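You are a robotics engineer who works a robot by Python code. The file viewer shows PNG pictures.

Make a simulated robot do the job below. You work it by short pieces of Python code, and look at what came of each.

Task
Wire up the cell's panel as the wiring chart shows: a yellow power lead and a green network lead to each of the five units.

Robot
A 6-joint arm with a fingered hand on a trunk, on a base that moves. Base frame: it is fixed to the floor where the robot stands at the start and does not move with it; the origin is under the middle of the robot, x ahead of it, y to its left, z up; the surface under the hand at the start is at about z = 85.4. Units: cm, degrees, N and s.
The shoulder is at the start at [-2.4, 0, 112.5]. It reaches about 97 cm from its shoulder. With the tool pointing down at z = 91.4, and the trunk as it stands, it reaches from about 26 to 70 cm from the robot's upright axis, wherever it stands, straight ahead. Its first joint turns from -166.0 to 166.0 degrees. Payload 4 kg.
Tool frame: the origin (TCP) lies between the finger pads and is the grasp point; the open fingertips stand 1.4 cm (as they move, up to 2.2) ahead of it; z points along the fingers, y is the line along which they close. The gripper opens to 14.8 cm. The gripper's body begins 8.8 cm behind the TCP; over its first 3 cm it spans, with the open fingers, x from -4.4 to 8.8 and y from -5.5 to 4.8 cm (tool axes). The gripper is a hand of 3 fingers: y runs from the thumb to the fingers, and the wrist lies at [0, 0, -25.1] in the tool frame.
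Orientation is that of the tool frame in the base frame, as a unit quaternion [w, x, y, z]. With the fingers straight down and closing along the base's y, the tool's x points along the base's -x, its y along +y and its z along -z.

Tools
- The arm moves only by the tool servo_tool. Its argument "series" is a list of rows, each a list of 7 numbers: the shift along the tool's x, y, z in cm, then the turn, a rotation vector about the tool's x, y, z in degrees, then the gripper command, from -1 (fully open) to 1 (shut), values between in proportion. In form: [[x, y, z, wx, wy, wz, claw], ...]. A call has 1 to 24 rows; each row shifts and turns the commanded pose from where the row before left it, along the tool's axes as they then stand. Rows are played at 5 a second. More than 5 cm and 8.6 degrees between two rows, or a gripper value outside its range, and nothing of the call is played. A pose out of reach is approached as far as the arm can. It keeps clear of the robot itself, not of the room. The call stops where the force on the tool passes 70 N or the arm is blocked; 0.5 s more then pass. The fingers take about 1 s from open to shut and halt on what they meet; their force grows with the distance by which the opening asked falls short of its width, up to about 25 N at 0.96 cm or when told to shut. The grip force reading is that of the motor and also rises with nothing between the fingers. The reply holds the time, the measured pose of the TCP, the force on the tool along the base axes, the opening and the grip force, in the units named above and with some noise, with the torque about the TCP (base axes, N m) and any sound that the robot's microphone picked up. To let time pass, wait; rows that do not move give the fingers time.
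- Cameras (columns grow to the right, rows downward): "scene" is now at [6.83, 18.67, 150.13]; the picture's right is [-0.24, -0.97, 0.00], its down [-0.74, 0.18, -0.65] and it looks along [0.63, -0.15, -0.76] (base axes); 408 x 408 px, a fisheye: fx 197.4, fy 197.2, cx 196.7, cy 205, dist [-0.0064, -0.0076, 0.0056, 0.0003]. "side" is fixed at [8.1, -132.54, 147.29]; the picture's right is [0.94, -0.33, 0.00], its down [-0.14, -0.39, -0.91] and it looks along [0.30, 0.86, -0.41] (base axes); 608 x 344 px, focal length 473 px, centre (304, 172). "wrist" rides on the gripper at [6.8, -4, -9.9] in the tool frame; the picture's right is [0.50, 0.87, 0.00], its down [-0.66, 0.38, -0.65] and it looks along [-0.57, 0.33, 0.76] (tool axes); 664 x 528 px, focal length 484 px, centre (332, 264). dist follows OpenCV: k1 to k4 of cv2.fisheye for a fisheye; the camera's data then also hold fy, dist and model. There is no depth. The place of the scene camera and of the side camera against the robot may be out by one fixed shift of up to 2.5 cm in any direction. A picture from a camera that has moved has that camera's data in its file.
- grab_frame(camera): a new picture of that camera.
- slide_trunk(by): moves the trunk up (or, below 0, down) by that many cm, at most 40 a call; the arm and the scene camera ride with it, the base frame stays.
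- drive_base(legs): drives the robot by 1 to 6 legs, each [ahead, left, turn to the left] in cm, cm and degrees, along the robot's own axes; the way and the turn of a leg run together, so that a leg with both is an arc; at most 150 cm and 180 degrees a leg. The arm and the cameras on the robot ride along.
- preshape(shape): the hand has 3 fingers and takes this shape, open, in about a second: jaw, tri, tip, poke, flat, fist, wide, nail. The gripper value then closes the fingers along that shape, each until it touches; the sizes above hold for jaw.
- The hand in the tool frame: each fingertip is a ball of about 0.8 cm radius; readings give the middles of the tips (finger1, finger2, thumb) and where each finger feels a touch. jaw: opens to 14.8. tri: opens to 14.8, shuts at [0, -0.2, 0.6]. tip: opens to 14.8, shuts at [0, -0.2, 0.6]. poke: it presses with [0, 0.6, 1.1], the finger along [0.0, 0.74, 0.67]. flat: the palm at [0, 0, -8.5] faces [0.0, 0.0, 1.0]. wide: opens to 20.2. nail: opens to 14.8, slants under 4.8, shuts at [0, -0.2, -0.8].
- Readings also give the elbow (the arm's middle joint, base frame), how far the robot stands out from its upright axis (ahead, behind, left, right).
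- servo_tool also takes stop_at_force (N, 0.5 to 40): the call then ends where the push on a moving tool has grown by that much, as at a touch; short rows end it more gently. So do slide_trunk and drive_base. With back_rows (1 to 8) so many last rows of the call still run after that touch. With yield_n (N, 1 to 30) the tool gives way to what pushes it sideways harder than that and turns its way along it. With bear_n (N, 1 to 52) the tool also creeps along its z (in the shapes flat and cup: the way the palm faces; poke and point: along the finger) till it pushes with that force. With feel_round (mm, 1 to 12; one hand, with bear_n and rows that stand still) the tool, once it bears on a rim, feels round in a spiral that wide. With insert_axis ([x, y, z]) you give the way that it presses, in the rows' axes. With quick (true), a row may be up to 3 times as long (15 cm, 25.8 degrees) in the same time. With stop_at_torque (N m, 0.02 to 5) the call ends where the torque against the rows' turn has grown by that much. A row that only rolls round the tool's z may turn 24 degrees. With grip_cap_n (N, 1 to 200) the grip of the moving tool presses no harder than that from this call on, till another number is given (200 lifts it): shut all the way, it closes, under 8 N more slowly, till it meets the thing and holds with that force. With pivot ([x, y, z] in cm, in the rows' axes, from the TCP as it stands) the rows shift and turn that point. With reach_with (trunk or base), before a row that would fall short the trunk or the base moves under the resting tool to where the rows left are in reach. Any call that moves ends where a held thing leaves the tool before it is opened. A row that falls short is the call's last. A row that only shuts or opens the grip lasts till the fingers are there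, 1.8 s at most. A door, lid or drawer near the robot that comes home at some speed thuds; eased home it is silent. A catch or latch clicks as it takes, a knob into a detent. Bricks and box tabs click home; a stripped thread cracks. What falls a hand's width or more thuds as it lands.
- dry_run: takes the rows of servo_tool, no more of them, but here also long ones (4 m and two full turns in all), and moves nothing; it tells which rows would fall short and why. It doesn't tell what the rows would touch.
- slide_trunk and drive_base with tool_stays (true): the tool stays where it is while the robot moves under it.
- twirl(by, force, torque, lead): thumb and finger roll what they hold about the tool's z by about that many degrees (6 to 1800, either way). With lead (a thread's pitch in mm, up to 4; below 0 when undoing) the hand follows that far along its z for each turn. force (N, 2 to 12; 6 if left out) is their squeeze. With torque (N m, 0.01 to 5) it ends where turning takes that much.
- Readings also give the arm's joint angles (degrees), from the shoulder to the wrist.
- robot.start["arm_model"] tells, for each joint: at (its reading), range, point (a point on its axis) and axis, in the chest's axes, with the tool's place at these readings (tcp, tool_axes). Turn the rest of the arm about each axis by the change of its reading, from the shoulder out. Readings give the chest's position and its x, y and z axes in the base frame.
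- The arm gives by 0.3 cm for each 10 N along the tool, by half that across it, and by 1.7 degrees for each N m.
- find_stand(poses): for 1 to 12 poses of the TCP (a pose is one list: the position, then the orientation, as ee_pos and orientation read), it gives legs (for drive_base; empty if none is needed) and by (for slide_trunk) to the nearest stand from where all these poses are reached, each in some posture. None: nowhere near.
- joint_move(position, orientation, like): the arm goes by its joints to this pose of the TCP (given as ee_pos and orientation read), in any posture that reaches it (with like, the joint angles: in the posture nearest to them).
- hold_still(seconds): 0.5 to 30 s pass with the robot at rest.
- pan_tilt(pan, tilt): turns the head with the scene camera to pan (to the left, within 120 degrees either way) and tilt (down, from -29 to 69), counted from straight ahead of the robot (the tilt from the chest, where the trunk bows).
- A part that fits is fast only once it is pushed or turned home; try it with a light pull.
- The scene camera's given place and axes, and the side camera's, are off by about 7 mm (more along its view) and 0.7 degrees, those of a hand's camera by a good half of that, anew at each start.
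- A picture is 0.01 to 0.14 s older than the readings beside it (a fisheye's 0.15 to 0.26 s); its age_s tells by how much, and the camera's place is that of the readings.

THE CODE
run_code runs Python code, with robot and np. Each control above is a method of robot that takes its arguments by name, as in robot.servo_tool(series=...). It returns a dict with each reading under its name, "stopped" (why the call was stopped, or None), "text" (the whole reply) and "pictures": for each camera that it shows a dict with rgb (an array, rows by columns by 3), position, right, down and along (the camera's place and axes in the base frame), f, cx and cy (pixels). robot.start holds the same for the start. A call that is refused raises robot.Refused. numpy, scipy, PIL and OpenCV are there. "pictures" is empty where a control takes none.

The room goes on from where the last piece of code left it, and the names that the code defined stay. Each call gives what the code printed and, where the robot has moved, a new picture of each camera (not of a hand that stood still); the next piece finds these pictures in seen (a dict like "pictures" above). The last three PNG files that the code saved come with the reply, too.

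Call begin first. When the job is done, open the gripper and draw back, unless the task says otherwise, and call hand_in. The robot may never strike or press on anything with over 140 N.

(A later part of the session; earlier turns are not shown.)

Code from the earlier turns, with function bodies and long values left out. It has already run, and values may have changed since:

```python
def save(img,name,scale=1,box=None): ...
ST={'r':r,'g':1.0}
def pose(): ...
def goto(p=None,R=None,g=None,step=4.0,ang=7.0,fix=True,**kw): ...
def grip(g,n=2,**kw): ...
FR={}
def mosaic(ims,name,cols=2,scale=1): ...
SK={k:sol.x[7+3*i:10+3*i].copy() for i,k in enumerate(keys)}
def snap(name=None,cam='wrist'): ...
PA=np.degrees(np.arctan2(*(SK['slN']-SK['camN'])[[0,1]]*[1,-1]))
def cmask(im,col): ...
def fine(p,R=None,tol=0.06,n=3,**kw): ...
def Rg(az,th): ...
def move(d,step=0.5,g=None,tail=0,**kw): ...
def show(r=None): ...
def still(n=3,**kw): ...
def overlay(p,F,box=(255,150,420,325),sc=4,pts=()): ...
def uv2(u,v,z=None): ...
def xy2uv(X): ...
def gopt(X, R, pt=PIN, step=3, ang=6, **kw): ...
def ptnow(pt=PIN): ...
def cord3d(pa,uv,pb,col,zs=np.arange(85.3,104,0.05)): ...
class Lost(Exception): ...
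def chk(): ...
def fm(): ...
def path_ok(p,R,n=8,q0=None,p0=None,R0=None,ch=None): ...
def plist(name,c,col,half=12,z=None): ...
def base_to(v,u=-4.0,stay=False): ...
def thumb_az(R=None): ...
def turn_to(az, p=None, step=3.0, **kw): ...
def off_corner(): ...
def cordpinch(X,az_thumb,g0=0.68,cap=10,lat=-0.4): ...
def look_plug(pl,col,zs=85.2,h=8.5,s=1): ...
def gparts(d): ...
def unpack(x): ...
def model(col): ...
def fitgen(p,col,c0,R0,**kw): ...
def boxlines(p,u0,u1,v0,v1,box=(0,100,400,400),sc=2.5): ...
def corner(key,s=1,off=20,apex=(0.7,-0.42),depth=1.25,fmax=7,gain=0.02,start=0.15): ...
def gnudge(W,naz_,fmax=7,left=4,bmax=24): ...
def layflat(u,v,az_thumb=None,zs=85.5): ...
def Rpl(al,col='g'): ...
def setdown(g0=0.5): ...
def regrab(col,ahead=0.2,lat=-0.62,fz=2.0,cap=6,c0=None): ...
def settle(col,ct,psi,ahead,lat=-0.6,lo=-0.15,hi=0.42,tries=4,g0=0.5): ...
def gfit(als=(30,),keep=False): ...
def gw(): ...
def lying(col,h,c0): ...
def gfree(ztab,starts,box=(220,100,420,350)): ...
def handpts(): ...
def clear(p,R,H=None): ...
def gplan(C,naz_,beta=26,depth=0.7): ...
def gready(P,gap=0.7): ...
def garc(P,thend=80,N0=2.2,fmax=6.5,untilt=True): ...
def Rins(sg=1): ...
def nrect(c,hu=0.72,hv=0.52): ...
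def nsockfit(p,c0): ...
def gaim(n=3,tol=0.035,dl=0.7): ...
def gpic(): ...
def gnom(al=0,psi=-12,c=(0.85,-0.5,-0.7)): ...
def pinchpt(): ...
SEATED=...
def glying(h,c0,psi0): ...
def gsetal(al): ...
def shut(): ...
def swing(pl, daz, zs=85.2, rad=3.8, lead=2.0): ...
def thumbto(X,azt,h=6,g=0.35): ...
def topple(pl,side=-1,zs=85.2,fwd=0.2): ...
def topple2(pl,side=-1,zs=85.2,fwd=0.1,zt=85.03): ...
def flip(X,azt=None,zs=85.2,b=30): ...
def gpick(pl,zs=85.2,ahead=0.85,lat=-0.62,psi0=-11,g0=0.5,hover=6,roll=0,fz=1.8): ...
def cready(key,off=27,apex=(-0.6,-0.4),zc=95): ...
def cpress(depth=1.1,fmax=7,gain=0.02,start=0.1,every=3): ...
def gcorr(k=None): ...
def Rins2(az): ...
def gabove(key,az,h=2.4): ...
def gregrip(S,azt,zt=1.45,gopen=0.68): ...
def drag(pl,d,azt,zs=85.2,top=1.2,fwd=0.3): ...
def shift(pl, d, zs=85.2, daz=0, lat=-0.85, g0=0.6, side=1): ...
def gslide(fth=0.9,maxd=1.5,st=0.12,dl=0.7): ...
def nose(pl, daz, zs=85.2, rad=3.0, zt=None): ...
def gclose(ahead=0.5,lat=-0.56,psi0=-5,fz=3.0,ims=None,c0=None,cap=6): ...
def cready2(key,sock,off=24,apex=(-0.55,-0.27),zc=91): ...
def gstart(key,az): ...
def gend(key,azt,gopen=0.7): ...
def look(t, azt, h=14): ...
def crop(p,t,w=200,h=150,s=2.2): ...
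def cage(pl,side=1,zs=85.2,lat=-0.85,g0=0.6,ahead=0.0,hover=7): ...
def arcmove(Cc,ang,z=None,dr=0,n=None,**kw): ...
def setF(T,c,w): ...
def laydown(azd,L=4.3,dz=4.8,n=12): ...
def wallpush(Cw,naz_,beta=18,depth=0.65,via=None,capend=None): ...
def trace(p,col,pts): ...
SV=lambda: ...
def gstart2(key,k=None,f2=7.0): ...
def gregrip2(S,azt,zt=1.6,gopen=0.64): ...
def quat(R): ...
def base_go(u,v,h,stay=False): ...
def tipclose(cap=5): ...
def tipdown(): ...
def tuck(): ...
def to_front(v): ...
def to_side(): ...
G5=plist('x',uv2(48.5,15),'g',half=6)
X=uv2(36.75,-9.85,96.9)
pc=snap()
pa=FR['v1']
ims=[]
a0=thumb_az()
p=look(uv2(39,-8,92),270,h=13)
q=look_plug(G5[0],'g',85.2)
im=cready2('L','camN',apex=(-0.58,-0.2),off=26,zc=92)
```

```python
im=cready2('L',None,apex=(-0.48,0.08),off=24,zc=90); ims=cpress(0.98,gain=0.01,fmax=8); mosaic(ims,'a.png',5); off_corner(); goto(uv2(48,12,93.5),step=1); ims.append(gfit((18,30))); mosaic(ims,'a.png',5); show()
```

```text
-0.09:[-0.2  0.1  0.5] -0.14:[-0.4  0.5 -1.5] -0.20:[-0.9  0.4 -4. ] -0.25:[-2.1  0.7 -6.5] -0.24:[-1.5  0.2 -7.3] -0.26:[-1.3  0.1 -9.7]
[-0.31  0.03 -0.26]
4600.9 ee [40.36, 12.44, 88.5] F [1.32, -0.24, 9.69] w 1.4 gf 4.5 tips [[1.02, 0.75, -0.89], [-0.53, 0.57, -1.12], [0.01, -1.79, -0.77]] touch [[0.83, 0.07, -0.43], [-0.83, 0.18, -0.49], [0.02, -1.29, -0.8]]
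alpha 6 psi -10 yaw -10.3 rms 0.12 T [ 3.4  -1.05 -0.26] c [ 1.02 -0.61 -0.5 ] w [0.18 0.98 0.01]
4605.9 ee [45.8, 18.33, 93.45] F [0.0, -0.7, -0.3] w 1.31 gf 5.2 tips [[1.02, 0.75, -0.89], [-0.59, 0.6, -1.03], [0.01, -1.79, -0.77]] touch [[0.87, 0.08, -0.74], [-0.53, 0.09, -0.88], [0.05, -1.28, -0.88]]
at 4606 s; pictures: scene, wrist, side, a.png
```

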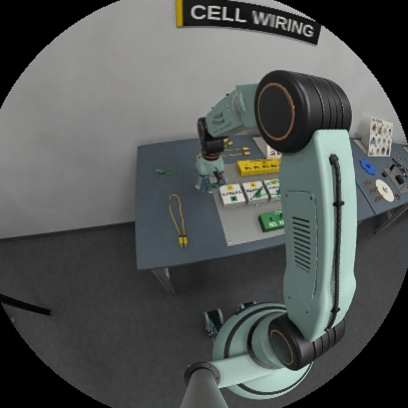

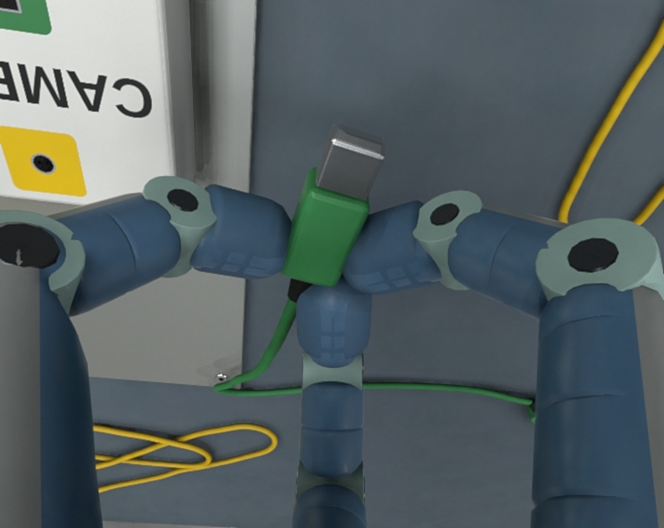

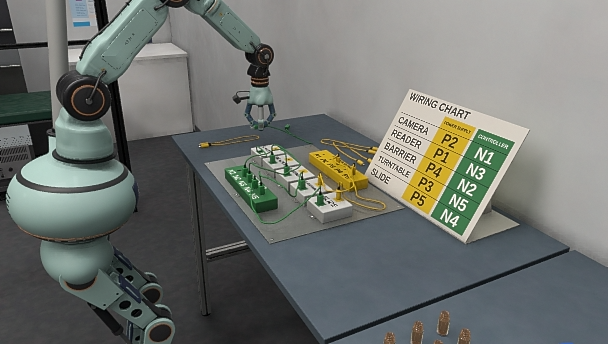

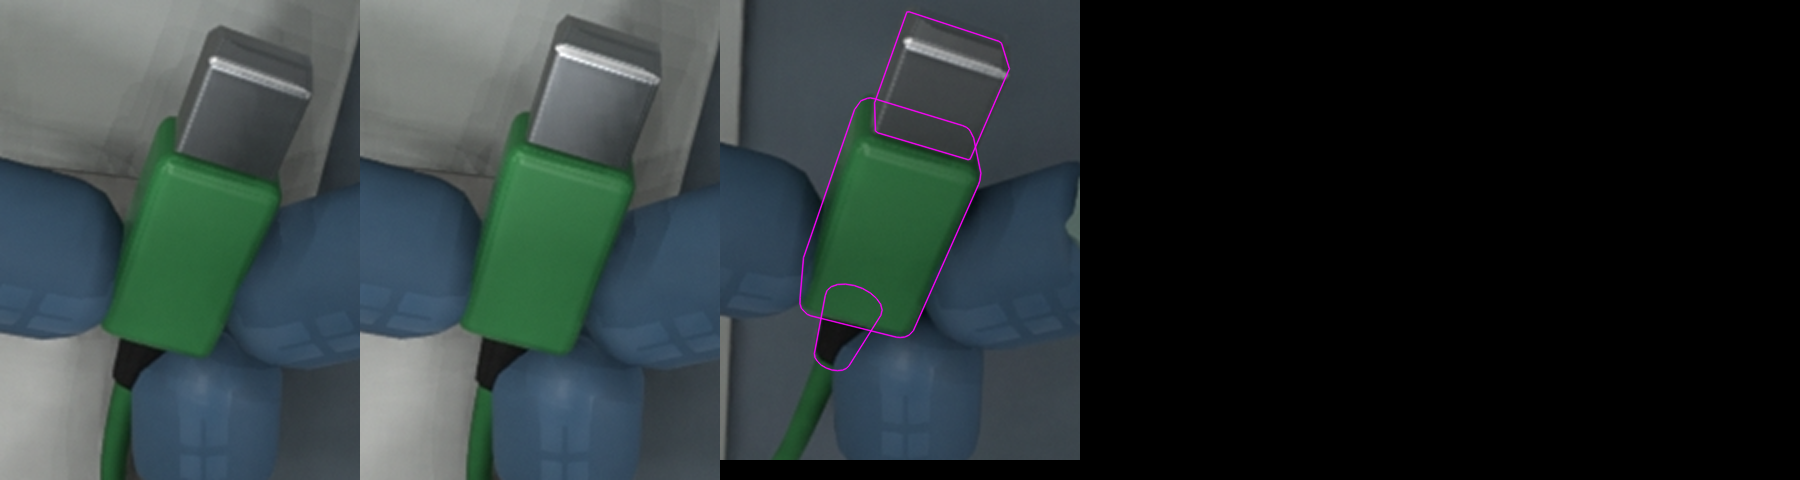

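```python
im=cready2('L',None,apex=(-0.6,-0.2),off=27,zc=92); ims=cpress(0.98,gain=0.01,fmax=7.5); mosaic(ims,'a.png',5); off_corner(); goto(uv2(48,12,93.5),step=1); ims.append(gfit((15,28))); mosaic(ims,'a.png',5); show()
```

```text
0.02:[0.3 0.  0.2] -0.24:[0.1 0.1 0.2] -0.37:[-0.2  0.  -0.1] -0.35:[ 0.4 -0.1 -1.6] -0.60:[ 0.3 -0.2 -4.2] -0.65:[ 1.2 -0.2 -4.7] -0.54:[ 0.3  0.1 -6.2] -0.75:[-0.1 -0.5 -6.5] -1.03:[ 0.4 -0.  -3.6]
[-0.67 -0.28 -1.03]
4620.7 ee [40.06, 12.79, 87.73] F [-0.37, 0.04, 3.58] w 1.32 gf 5.1 tips [[1.02, 0.75, -0.89], [-0.52, 0.5, -1.15], [0.01, -1.79, -0.77]] touch [[0.69, 0.18, -0.53], [-0.19, 0.06, -1.12], [0.03, -1.3, -0.77]]
alpha 21 psi -11 yaw -12.0 rms 0.12 T [ 3.52 -1.1   0.33] c [ 1.29 -0.67 -0.55] w [ 0.21  0.98 -0.05]
4625.5 ee [45.95, 18.32, 93.46] F [0.0, -0.4, 0.4] w 1.25 gf 5.3 tips [[1.02, 0.75, -0.89], [-0.53, 0.64, -1.03], [0.01, -1.79, -0.77]] touch [[0.78, 0.22, -0.69], [-0.36, 0.14, -1.0], [0.1, -1.15, -0.79]]
at 4626 s; pictures: scene, wrist, side, a.png
```

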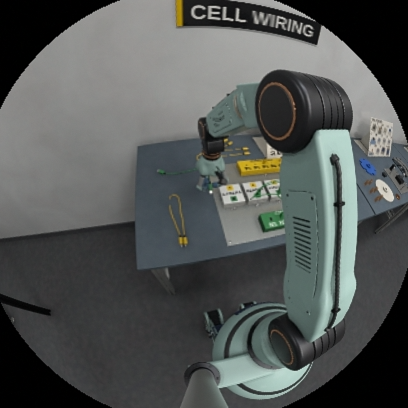

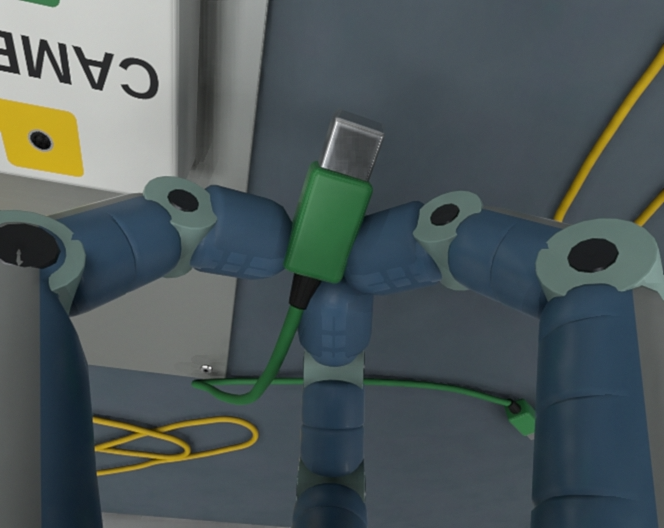

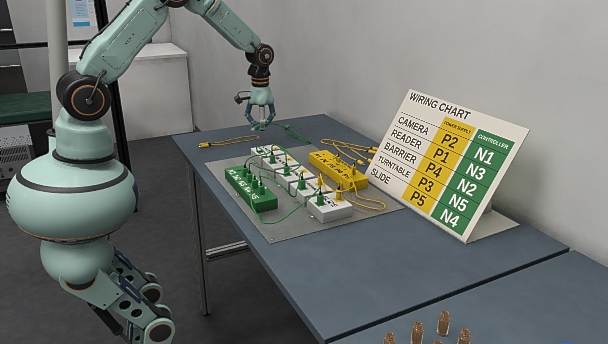

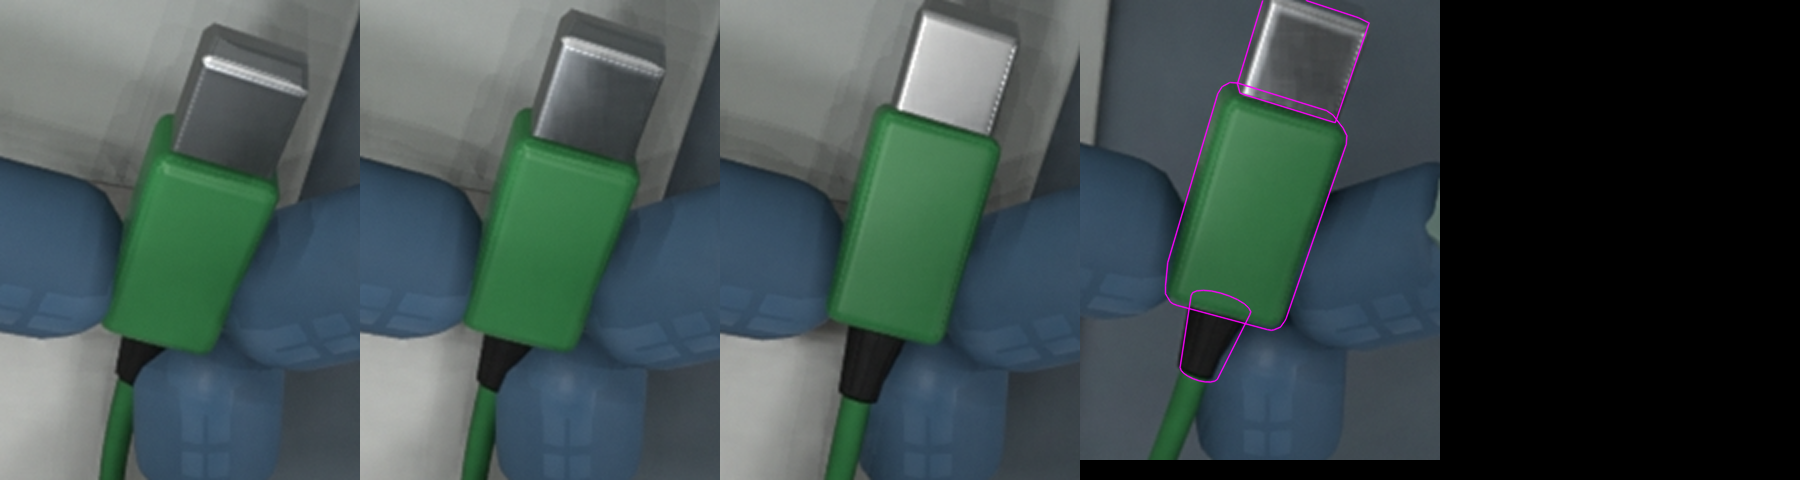

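```python
Cw=uv2(50.8,5.7,88.76); P=gplan(Cw,PA+180,beta=26,depth=0.65); R=P['RB'](26); ms=[path_ok(P['GP'](t)-R@P['G'],R,n=8) for t in (P['th0'],82)]; print(ms)
if min(m[0] for m in ms)>6: wallpush(Cw,PA+180,beta=26)
```

```text
[(np.float64(2.6140816574706953), array([ -1.42,  32.56,   0.  , 106.39,  -6.15,   7.61, -70.71]), np.float64(5.153632711651811)), (np.float64(1.6059243866069215), array([ -1.49,  29.27,   0.  , 110.7 ,  -7.38,   6.61, -69.41]), np.float64(5.311444310814278))]
at 4626 s; pictures: none, as the robot has not moved
```

```python
base_to(-24,stay=True); chk(); gfit((21,),keep=True); P=gplan(Cw,PA+180,beta=26,depth=0.65); R=P['RB'](26); ms=[path_ok(P['GP'](t)-R@P['G'],R,n=8) for t in (P['th0'],82)]+[path_ok(P['GP'](82)-P['RB'](0)@P['G'],P['RB'](0),n=4)]; print(ms)
if min(m[0] for m in ms)>6: wallpush(Cw,PA+180,beta=26)
```

```text
base None [ -3.71 -24.29] 7.7 [46.18, 17.74, 93.49]
alpha 21 psi -11 yaw -11.9 rms 0.11 T [ 3.54 -1.1   0.3 ] c [ 1.3  -0.68 -0.56] w [ 0.21  0.98 -0.06]
[(np.float64(22.3922013558784), array([-31.78,  43.25,   0.  ,  85.39, -38.95,  27.39, -15.28]), np.float64(7.642602265426667)), (np.float64(21.960806073833584), array([-32.95,  40.07,   0.  ,  89.9 , -41.22,  26.96, -11.88]), np.float64(8.328664818952937)), (np.float64(53.38452919912214), array([-28.02,  51.21,   0.  ,  61.85,  -4.04,  60.38, -48.46]), np.float64(3.0779625729853564))]
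clear (np.float64(0.9428660428452562), 'cam3') th0 40 thumb 266
f0 [ 0.    0.05 -0.2 ] None
outline change 0.025
contact after 1.08 [ 1.1  0.  -0.1]
41:1.1,0.1,-0.1(0.17) 44:1.1,0.2,0.3(0.03) 46:1.1,-0.3,0.1(0.01) 50:1.0,0.0,-0.1(0.18) 54:1.2,0.3,0.3(-0.14) 56:1.2,-0.6,-0.1(0.08) 56:1.0,0.1,-0.3(0.03) 58:0.4,-0.5,0.0(0.19) 62:0.9,-0.0,0.7(0.22) 65:1.3,-0.2,0.2(0.09) 68:0.8,-0.1,-0.1(0.10) 70:1.4,-0.3,-0.5(0.19) 74:1.3,-0.0,-0.3(0.03) 78:1.4,-0.0,0.1(0.21) 77:1.1,-0.1,-0.0(0.07) 82:1.3,-0.1,-0.2(0.07)
4659.8 ee [50.65, 13.01, 90.95] F [1.3, 0.34, -0.41] w 1.12 gf 3.6 tips [[1.04, 0.78, -0.82], [-0.59, 0.53, -0.98], [-0.03, -1.66, -0.8]] touch [[0.93, 0.19, -0.73], [-0.1, 0.28, -0.41], [0.26, -1.2, -0.47]]
21:1.0,0.6,0.9 16:2.3,1.5,3.6 10:3.8,1.6,5.5 5:2.6,1.5,5.0 0:2.7,1.4,4.0
4669.8 ee [51.33, 13.11, 92.97] F [-0.04, 0.07, -0.29] w 1.0 gf 4.8 tips [[1.13, 0.9, -0.93], [-0.53, 0.32, -1.0], [0.08, -1.61, -0.74]] touch [[0.87, 0.3, -0.44], [0.15, 0.1, -0.95], [0.3, -1.14, -0.62]]
alpha 88 psi -101 yaw -22.9 rms 0.13 T [ 0.5  -0.5   2.87] c [ 0.52 -0.4   0.44] w [0.39 0.92 0.04]
at 4670 s; pictures: scene, wrist, side, a.png
```

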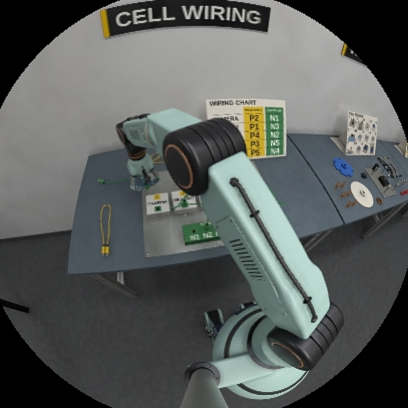

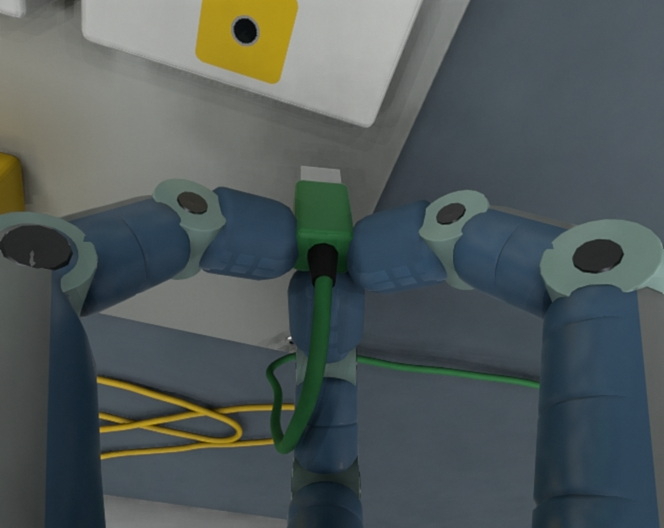

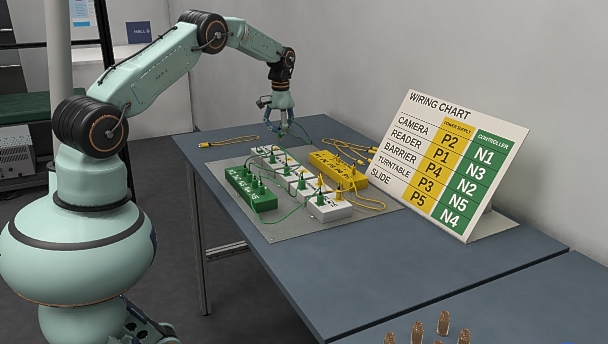

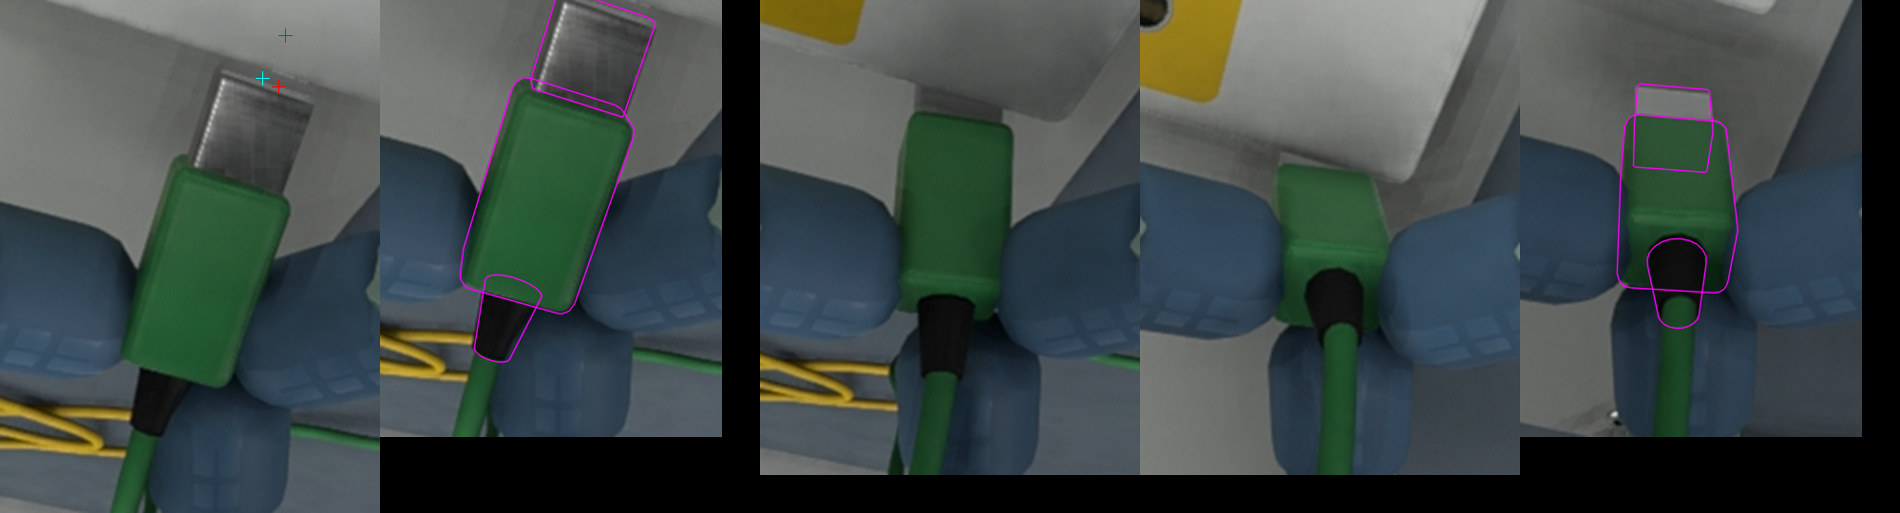

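```python
move([0,0,3],1.0); goto(uv2(44,10,96),Rg(300,0),step=1.0,stop_at_force=2.5); chk(); goto(uv2(36.5,3,96),Rg(343,0),step=1.0,stop_at_force=2.5); chk(); still(2); im=gfit((75,),keep=True); i1=FR['n1']['rgb']
gcorr(); R,azt=Rins2(-15); T=ST['T']; print(azt,np.degrees(np.arccos(-R[2,2])),clear(SK['N1']-R@T-[0,0,0.7],R),path_ok(SK['N1']-R@T+[0,0,3],R,n=6)[0]); mosaic([im,i1,SV()],'a.png',3); show()
```

```text
alpha 87 psi -87 yaw -22.2 rms 0.13 T [ 0.39 -0.45  3.14] c [ 0.38 -0.31  0.71] w [0.38 0.92 0.05]
k 0.970 [ 0.6  -0.56  2.75]
-14.536781264654572 3.2935676973929113 (np.float64(1.9254968770611895), 'ctl18') 27.546511214297013
4680.4 ee [35.73, 8.04, 95.92] F [0.21, -0.01, 0.05] w 0.99 gf 4.9 tips [[1.13, 0.9, -0.93], [-0.53, 0.32, -1.0], [0.08, -1.61, -0.74]] touch [[0.91, 0.33, -0.32], [0.14, 0.15, -0.93], [0.31, -1.11, -0.57]]
at 4681 s; pictures: scene, wrist, side, a.png
```

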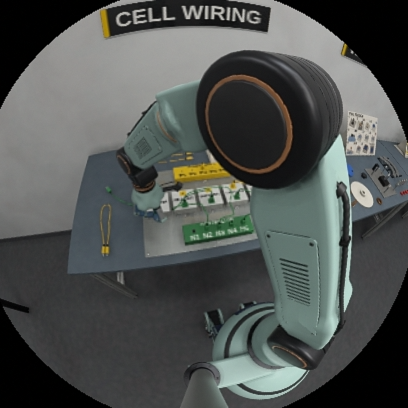

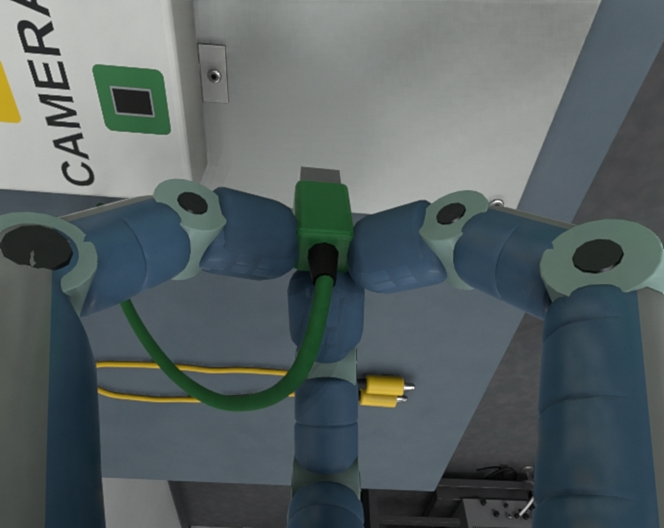

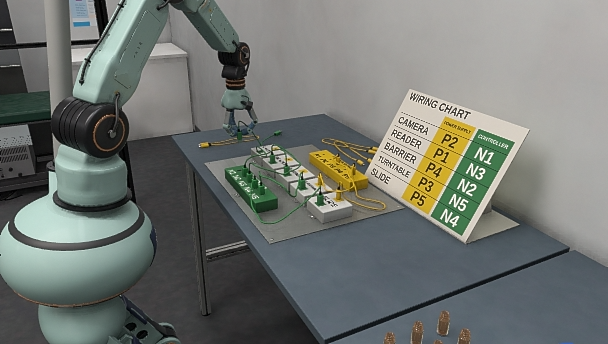

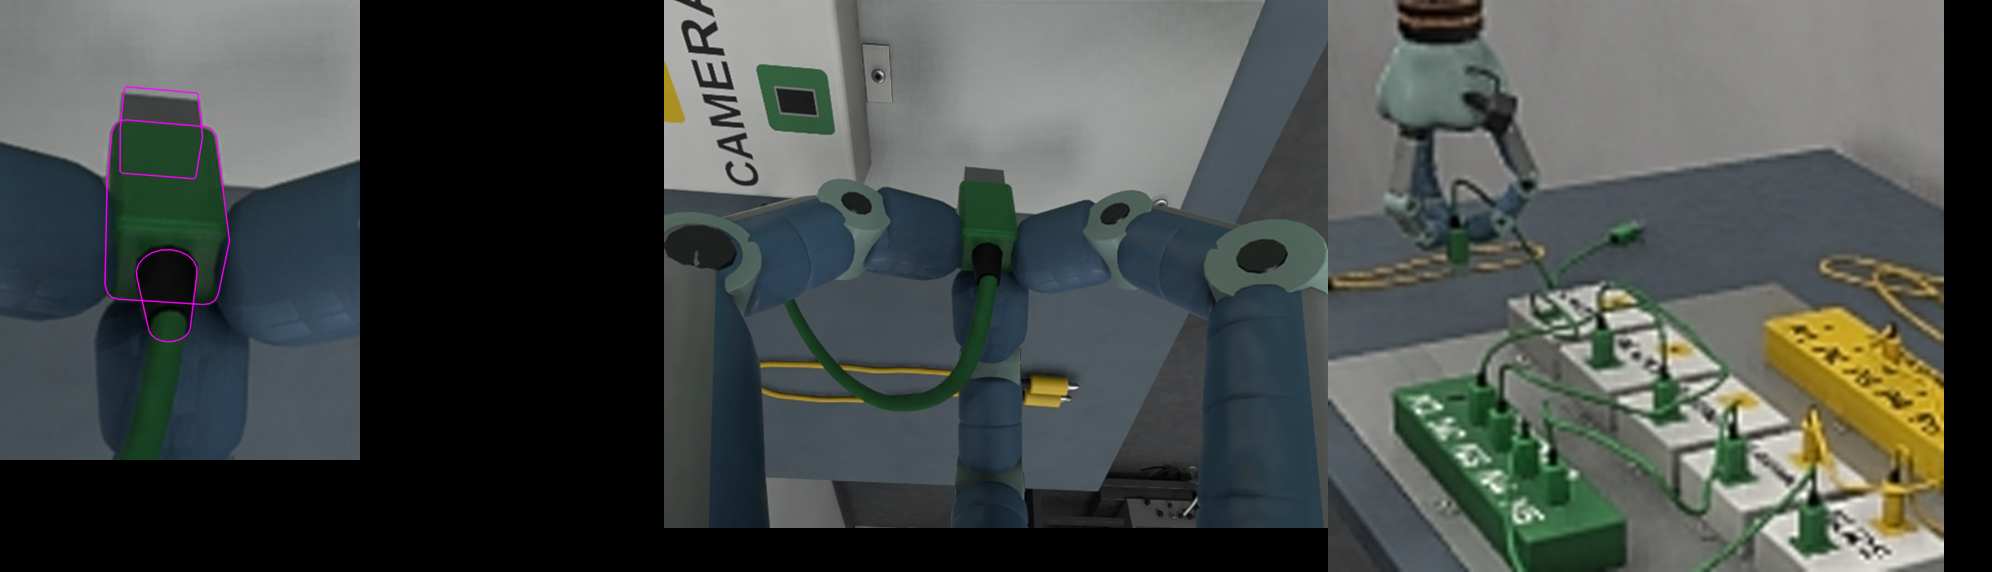

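```python
def gover(key,az,k=0.975,h=2.2):
    gcorr(k); R,azt=Rins2(az); T=ST['T']; m0=cmask(FR['n1']['rgb'],'g')[175:290,285:365]
    z=max(ptnow(T)[2],88.76+h+1.2); gopt(np.r_[SK[key][:2],z],R,T,step=1.0); chk(); fine(SK[key]+[0,0,h]-R@T,R,step=0.8,stop_at_force=3); still(2); chk()
    p=snap(); m1=cmask(p['rgb'],'g')[175:290,285:365]; lost=(m0&~m1).sum()/m0.sum(); print('outline change %.3f'%lost); save(overlay(p,ST['F'],(240,100,420,330),3),'b.png')
    if lost>0.08: raise Lost('plug moved')
gover('N1',-15); gstart2('N1',0.975)
```

```text
k 0.975 [ 0.56 -0.54  2.82]
outline change 0.007
k 0.975 [ 0.56 -0.54  2.82]
socket off [ 0.02 -0.01  0.  ] 0.12104159202705181
aim err [0.18 0.12] fit 0.11
aim err [0.08 0.02] fit 0.11
aim err [-0.02 -0.03] fit 0.09
aim err [-0.02 -0.03] fit 0.09
0.16 [ 0.5 -0.1  0.2]; -0.05 [ 0.2 -0.6 -0.3]; 0.11 [ 0.7 -0.6  0.8]
-0.01 [0.6 0.1 1.6]; -0.23 [ 0.2 -0.6  2.9]; -0.34 [-0.2 -0.3  3.6]
4700.0 ee [32.88, -4.1, 91.26] F [-0.45, 0.06, 3.46] w 0.95 gf 4.9 tips [[1.01, 0.94, -0.94], [-0.57, 0.23, -1.04], [0.08, -1.61, -0.74]] touch [[0.77, 0.28, -0.33], [0.07, 0.13, -0.8], [0.29, -1.05, -0.5]]
-0.31 [0.5 0.2 4. ]; -0.45 [ 0.1 -0.2  4.1]; -0.49 [0.3 0.1 4.8]; -0.46 [-0.   0.7  7.3]
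4704.3 ee [32.92, -4.13, 91.14] F [-0.31, 1.06, 7.19] w 0.94 gf 9.7 tips [[1.01, 0.94, -0.94], [-0.42, 0.29, -1.03], [0.08, -1.61, -0.74]] touch [[0.82, 0.26, -0.22], [0.3, 0.31, -0.52], [0.34, -1.21, -0.38]]
at 4704 s; pictures: scene, wrist, side, b.png, a.png
```

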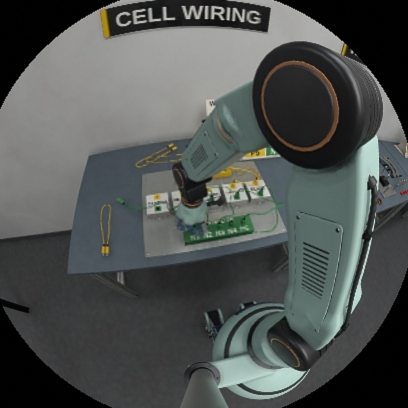

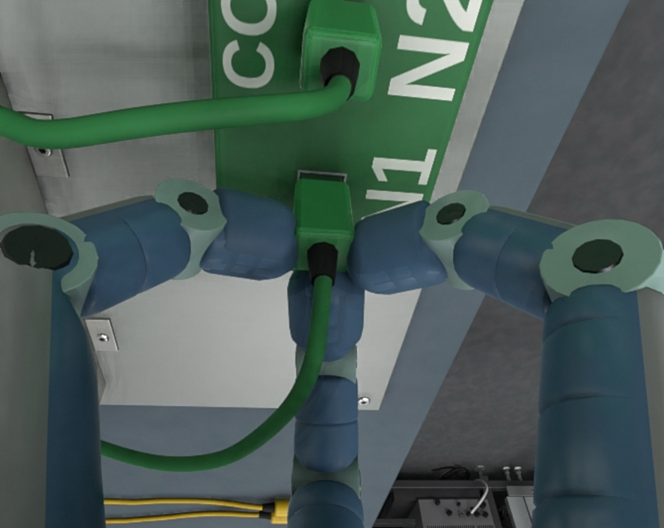

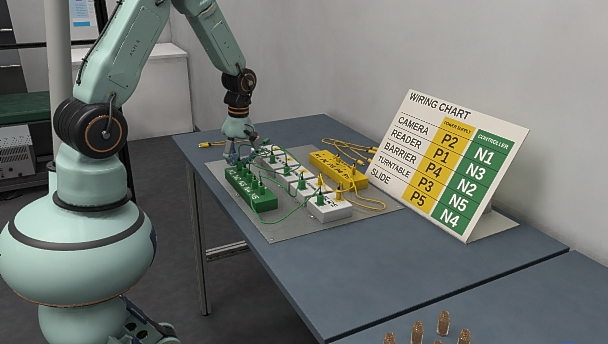

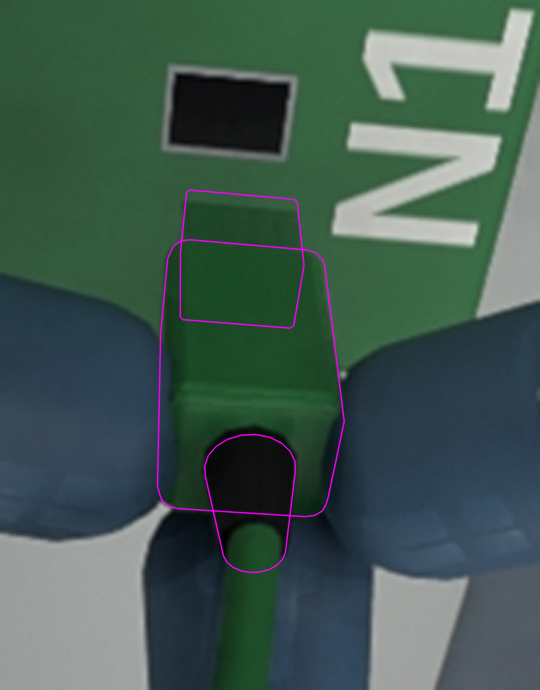

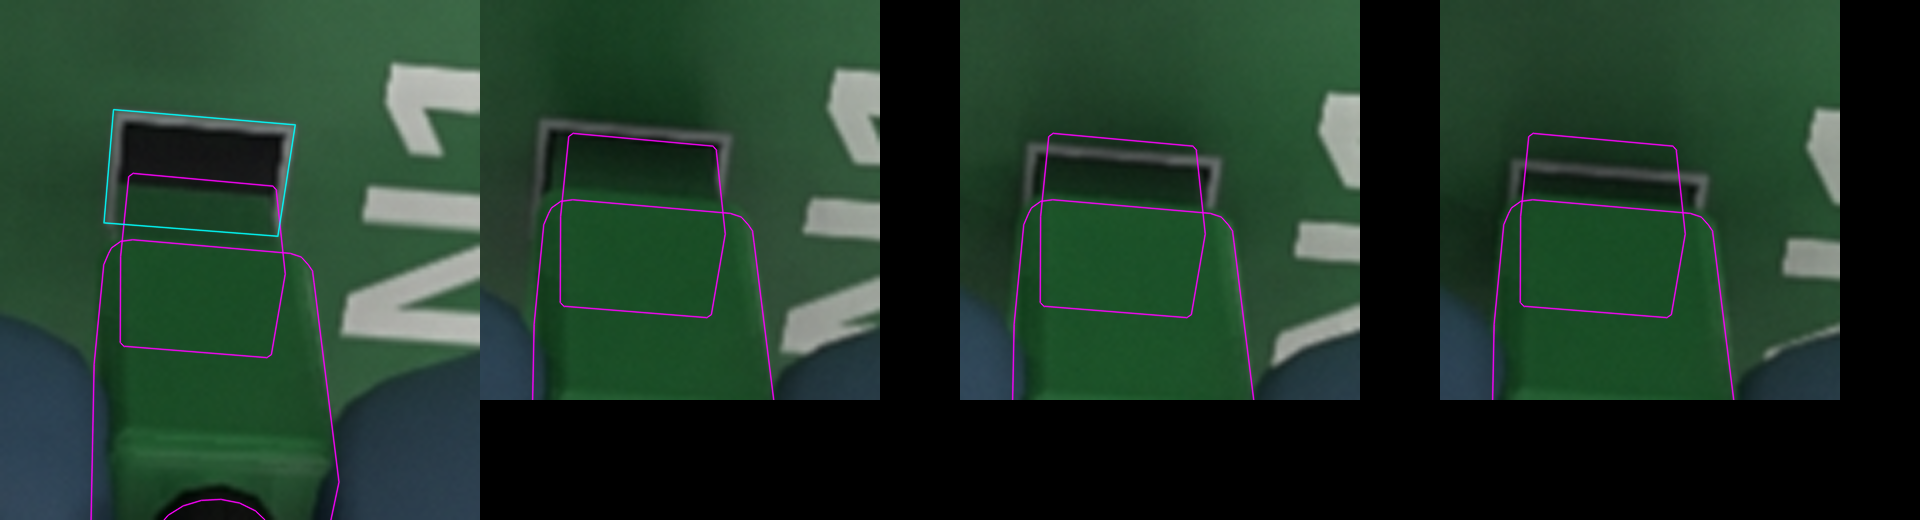

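```python
gend('N1',PA-7); print(SEATED); move([0,0,3],1.0); grip(0.0,4); turn_to(250,uv2(42,5,106)); base_to(10,stay=True); p=look(uv2(50,14,86),200,h=17); FR['v1']=p; G5=plist('x',uv2(54,18),'g',half=9); save(p['rgb'],'a.png',1.5)
```

```text
goto err 0.3439669708344669 0.33112702136955574
4711.8 ee [33.02, -4.79, 90.05] F [0.15, -0.03, 0.17] w 1.36 gf 4.7 tips [[1.31, 0.77, -0.85], [-1.2, 0.71, -0.9], [0.02, -1.52, -0.77]] touch [[0.83, 0.65, -0.74], [-0.52, 0.6, -0.51], [0.07, -0.92, -0.91]]
centre (array([ 0.07, -0.04]), np.float64(1.479070318664109))
1.13 [-0.7  2.8  4.5] d0.1; 1.11 [-0.2  1.6  4.8] d0.1; 1.03 [-0.4  0.5  6.7] d0.1; 1.01 [-1.6  0.7  9.2] d0.1; 0.99 [-0.7  0.4 10.2] d0.1; 0.90 [-1.   2.4 11.4] d0.1; 0.65 [-0.2  0.2 11.2] d0.1; 0.59 [-0.4  0.2  9.6] d0.1['heard: snap']; 0.56 [ 0.   0.4 10.1] d0.1; 0.46 [-0.4 -0.2 13. ] d0.1; 0.41 [ 0.9 -0.6 15.8] d0.1
4723.4 ee [32.99, -4.63, 89.17] F [0.91, -0.64, 15.78] w 1.48 gf 16.9 tips [[1.28, 0.88, -0.92], [-1.2, 0.72, -0.94], [-0.01, -1.41, -0.9]] touch [[0.81, 0.67, -0.48], [-0.54, 0.73, -0.35], [0.31, -0.73, -0.57]]
snap True
pull 0.75 [ 0.24  2.4  -2.36]
4737.1 ee [32.95, -4.53, 95.97] F [-0.11, -0.13, 0.38] w 2.53 gf 0.0 tips [[1.81, 0.97, -0.81], [-1.79, 1.11, -0.81], [0.04, -2.12, -0.78]] touch None
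pull ok True
['slP', 'P5', 'ttP', 'P3', 'ttN', 'N5', 'slN', 'N4', 'rdN', 'baN', 'N3', 'N2', 'N1']
base None [-4.07 10.42] 7.1 [40.99, 10.74, 105.96]
  plug [51.98 18.32] az 49.0 2.71 2.11
at 4757 s; pictures: scene, wrist, side, b.png, a.png
```

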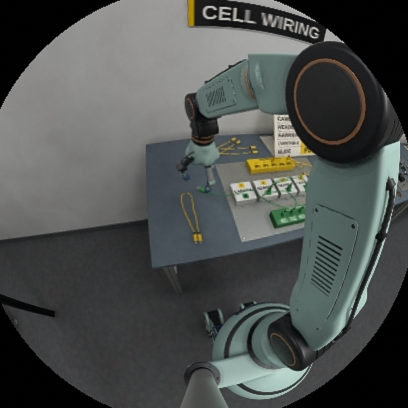

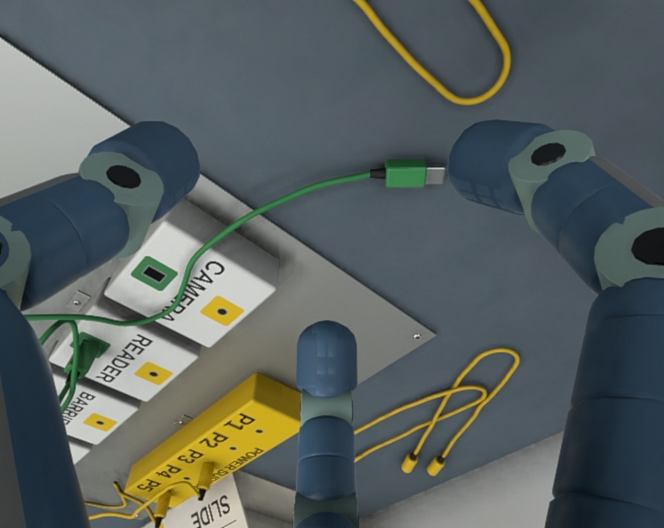

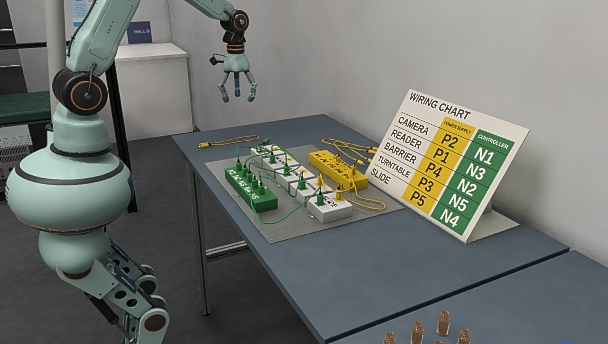

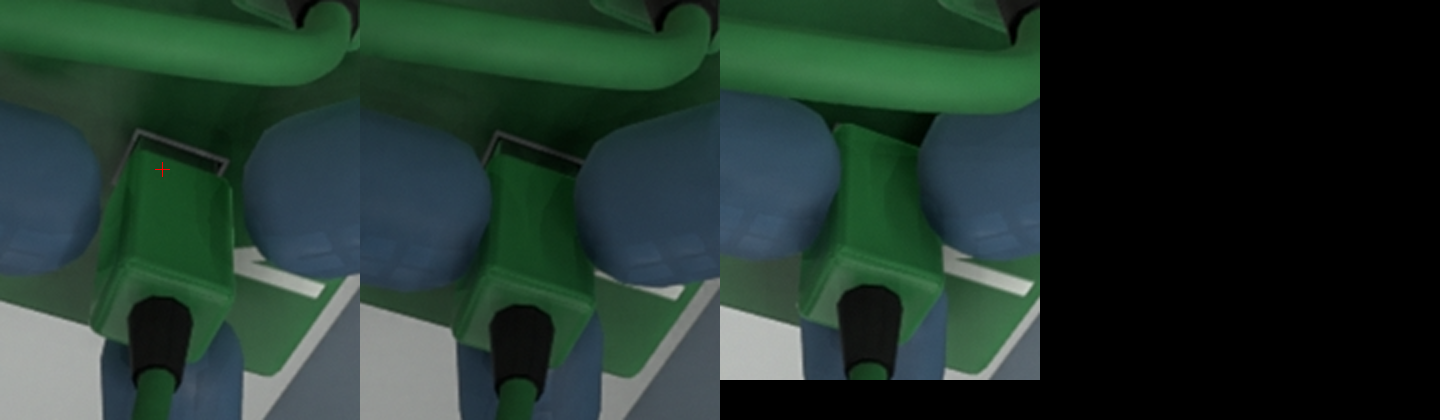

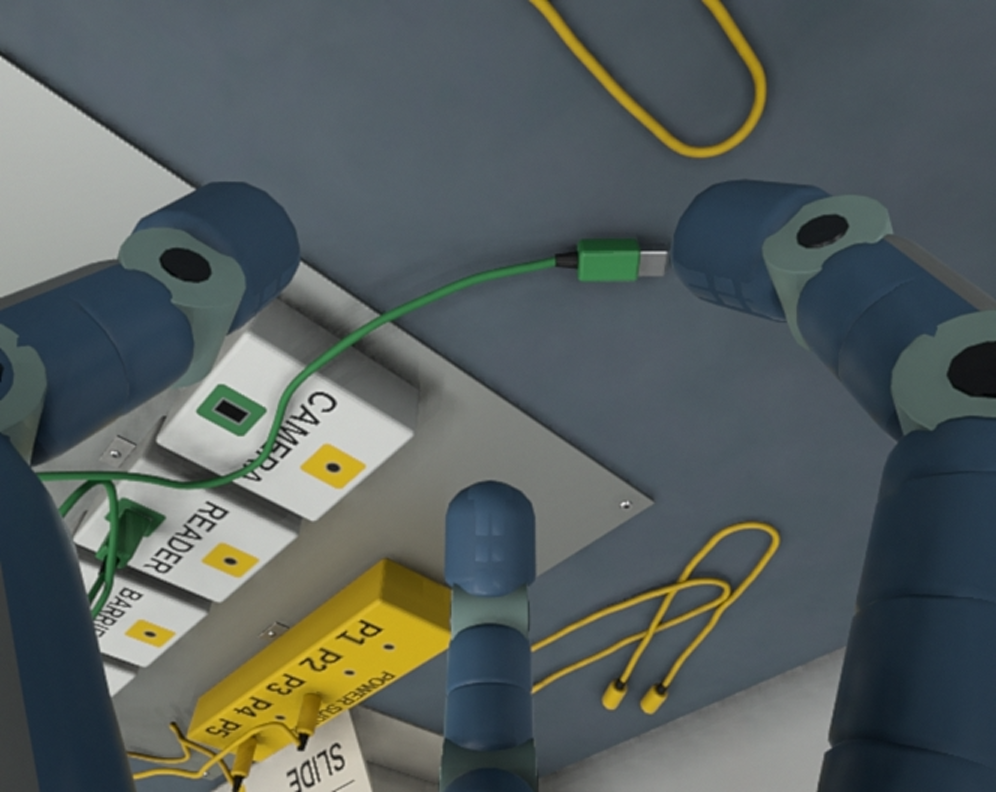

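```python
grip(0.55,4); q=look_plug(G5[0],'g',85.2); gpick(q,ahead=0.42,lat=-0.56,psi0=-5,g0=0.54,fz=3.0)
im=cready2('LR','camP',apex=(-0.6,-0.22),off=27,zc=92); mosaic([im,snap()['rgb'],SV()],'a.png',3); show()
```

```text
plug [51.95 18.27] az 51.6 2.71 1.68 moved [-0.03 -0.06]
touch at 84.96 [[1.85, 0.93, -0.06], [-1.78, 0.79, -0.02], [-0.02, -2.45, -0.12]]
lying c [ 0.45 -0.5  -0.36] psi -4.6 k 1.031 rms 0.13 roll 0
4782.3 ee [49.25, 24.43, 84.85] F [0.09, -0.09, 3.02] w 1.69 gf 6.1 tips [[1.19, 0.77, -0.84], [-1.12, 0.78, -0.91], [-0.02, -1.79, -0.93]] touch [[0.99, 0.25, -0.32], [-0.82, 0.27, -0.74], [0.11, -1.33, -0.61]]
4783.8 ee [49.01, 24.36, 85.67] F [0.17, 0.09, -0.05] w 1.62 gf 5.3 tips [[1.14, 0.79, -0.97], [-0.95, 0.74, -0.99], [-0.02, -1.79, -0.93]] touch [[0.93, 0.13, -0.4], [-0.76, 0.22, -0.97], [0.18, -1.19, -0.69]]
alpha 3 psi -9 yaw -9.3 rms 0.12 T [ 3.23 -0.98 -0.68] c [ 0.83 -0.58 -0.8 ] w [0.16 0.99 0.04]
socket offset [ 0.05 -0.13 -0.  ] in tool [-0.11  0.07  0.  ]
4790.4 ee [49.79, 14.04, 89.42] F [-0.5, 0.1, -0.3] w 1.59 gf 4.8 tips [[0.95, 0.85, -0.89], [-0.96, 0.68, -0.99], [-0.02, -1.79, -0.93]] touch [[0.83, 0.24, -0.54], [-0.73, 0.23, -0.96], [0.15, -1.17, -0.74]]
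at 4790 s; pictures: scene, wrist, side, pick.png, a.png
```

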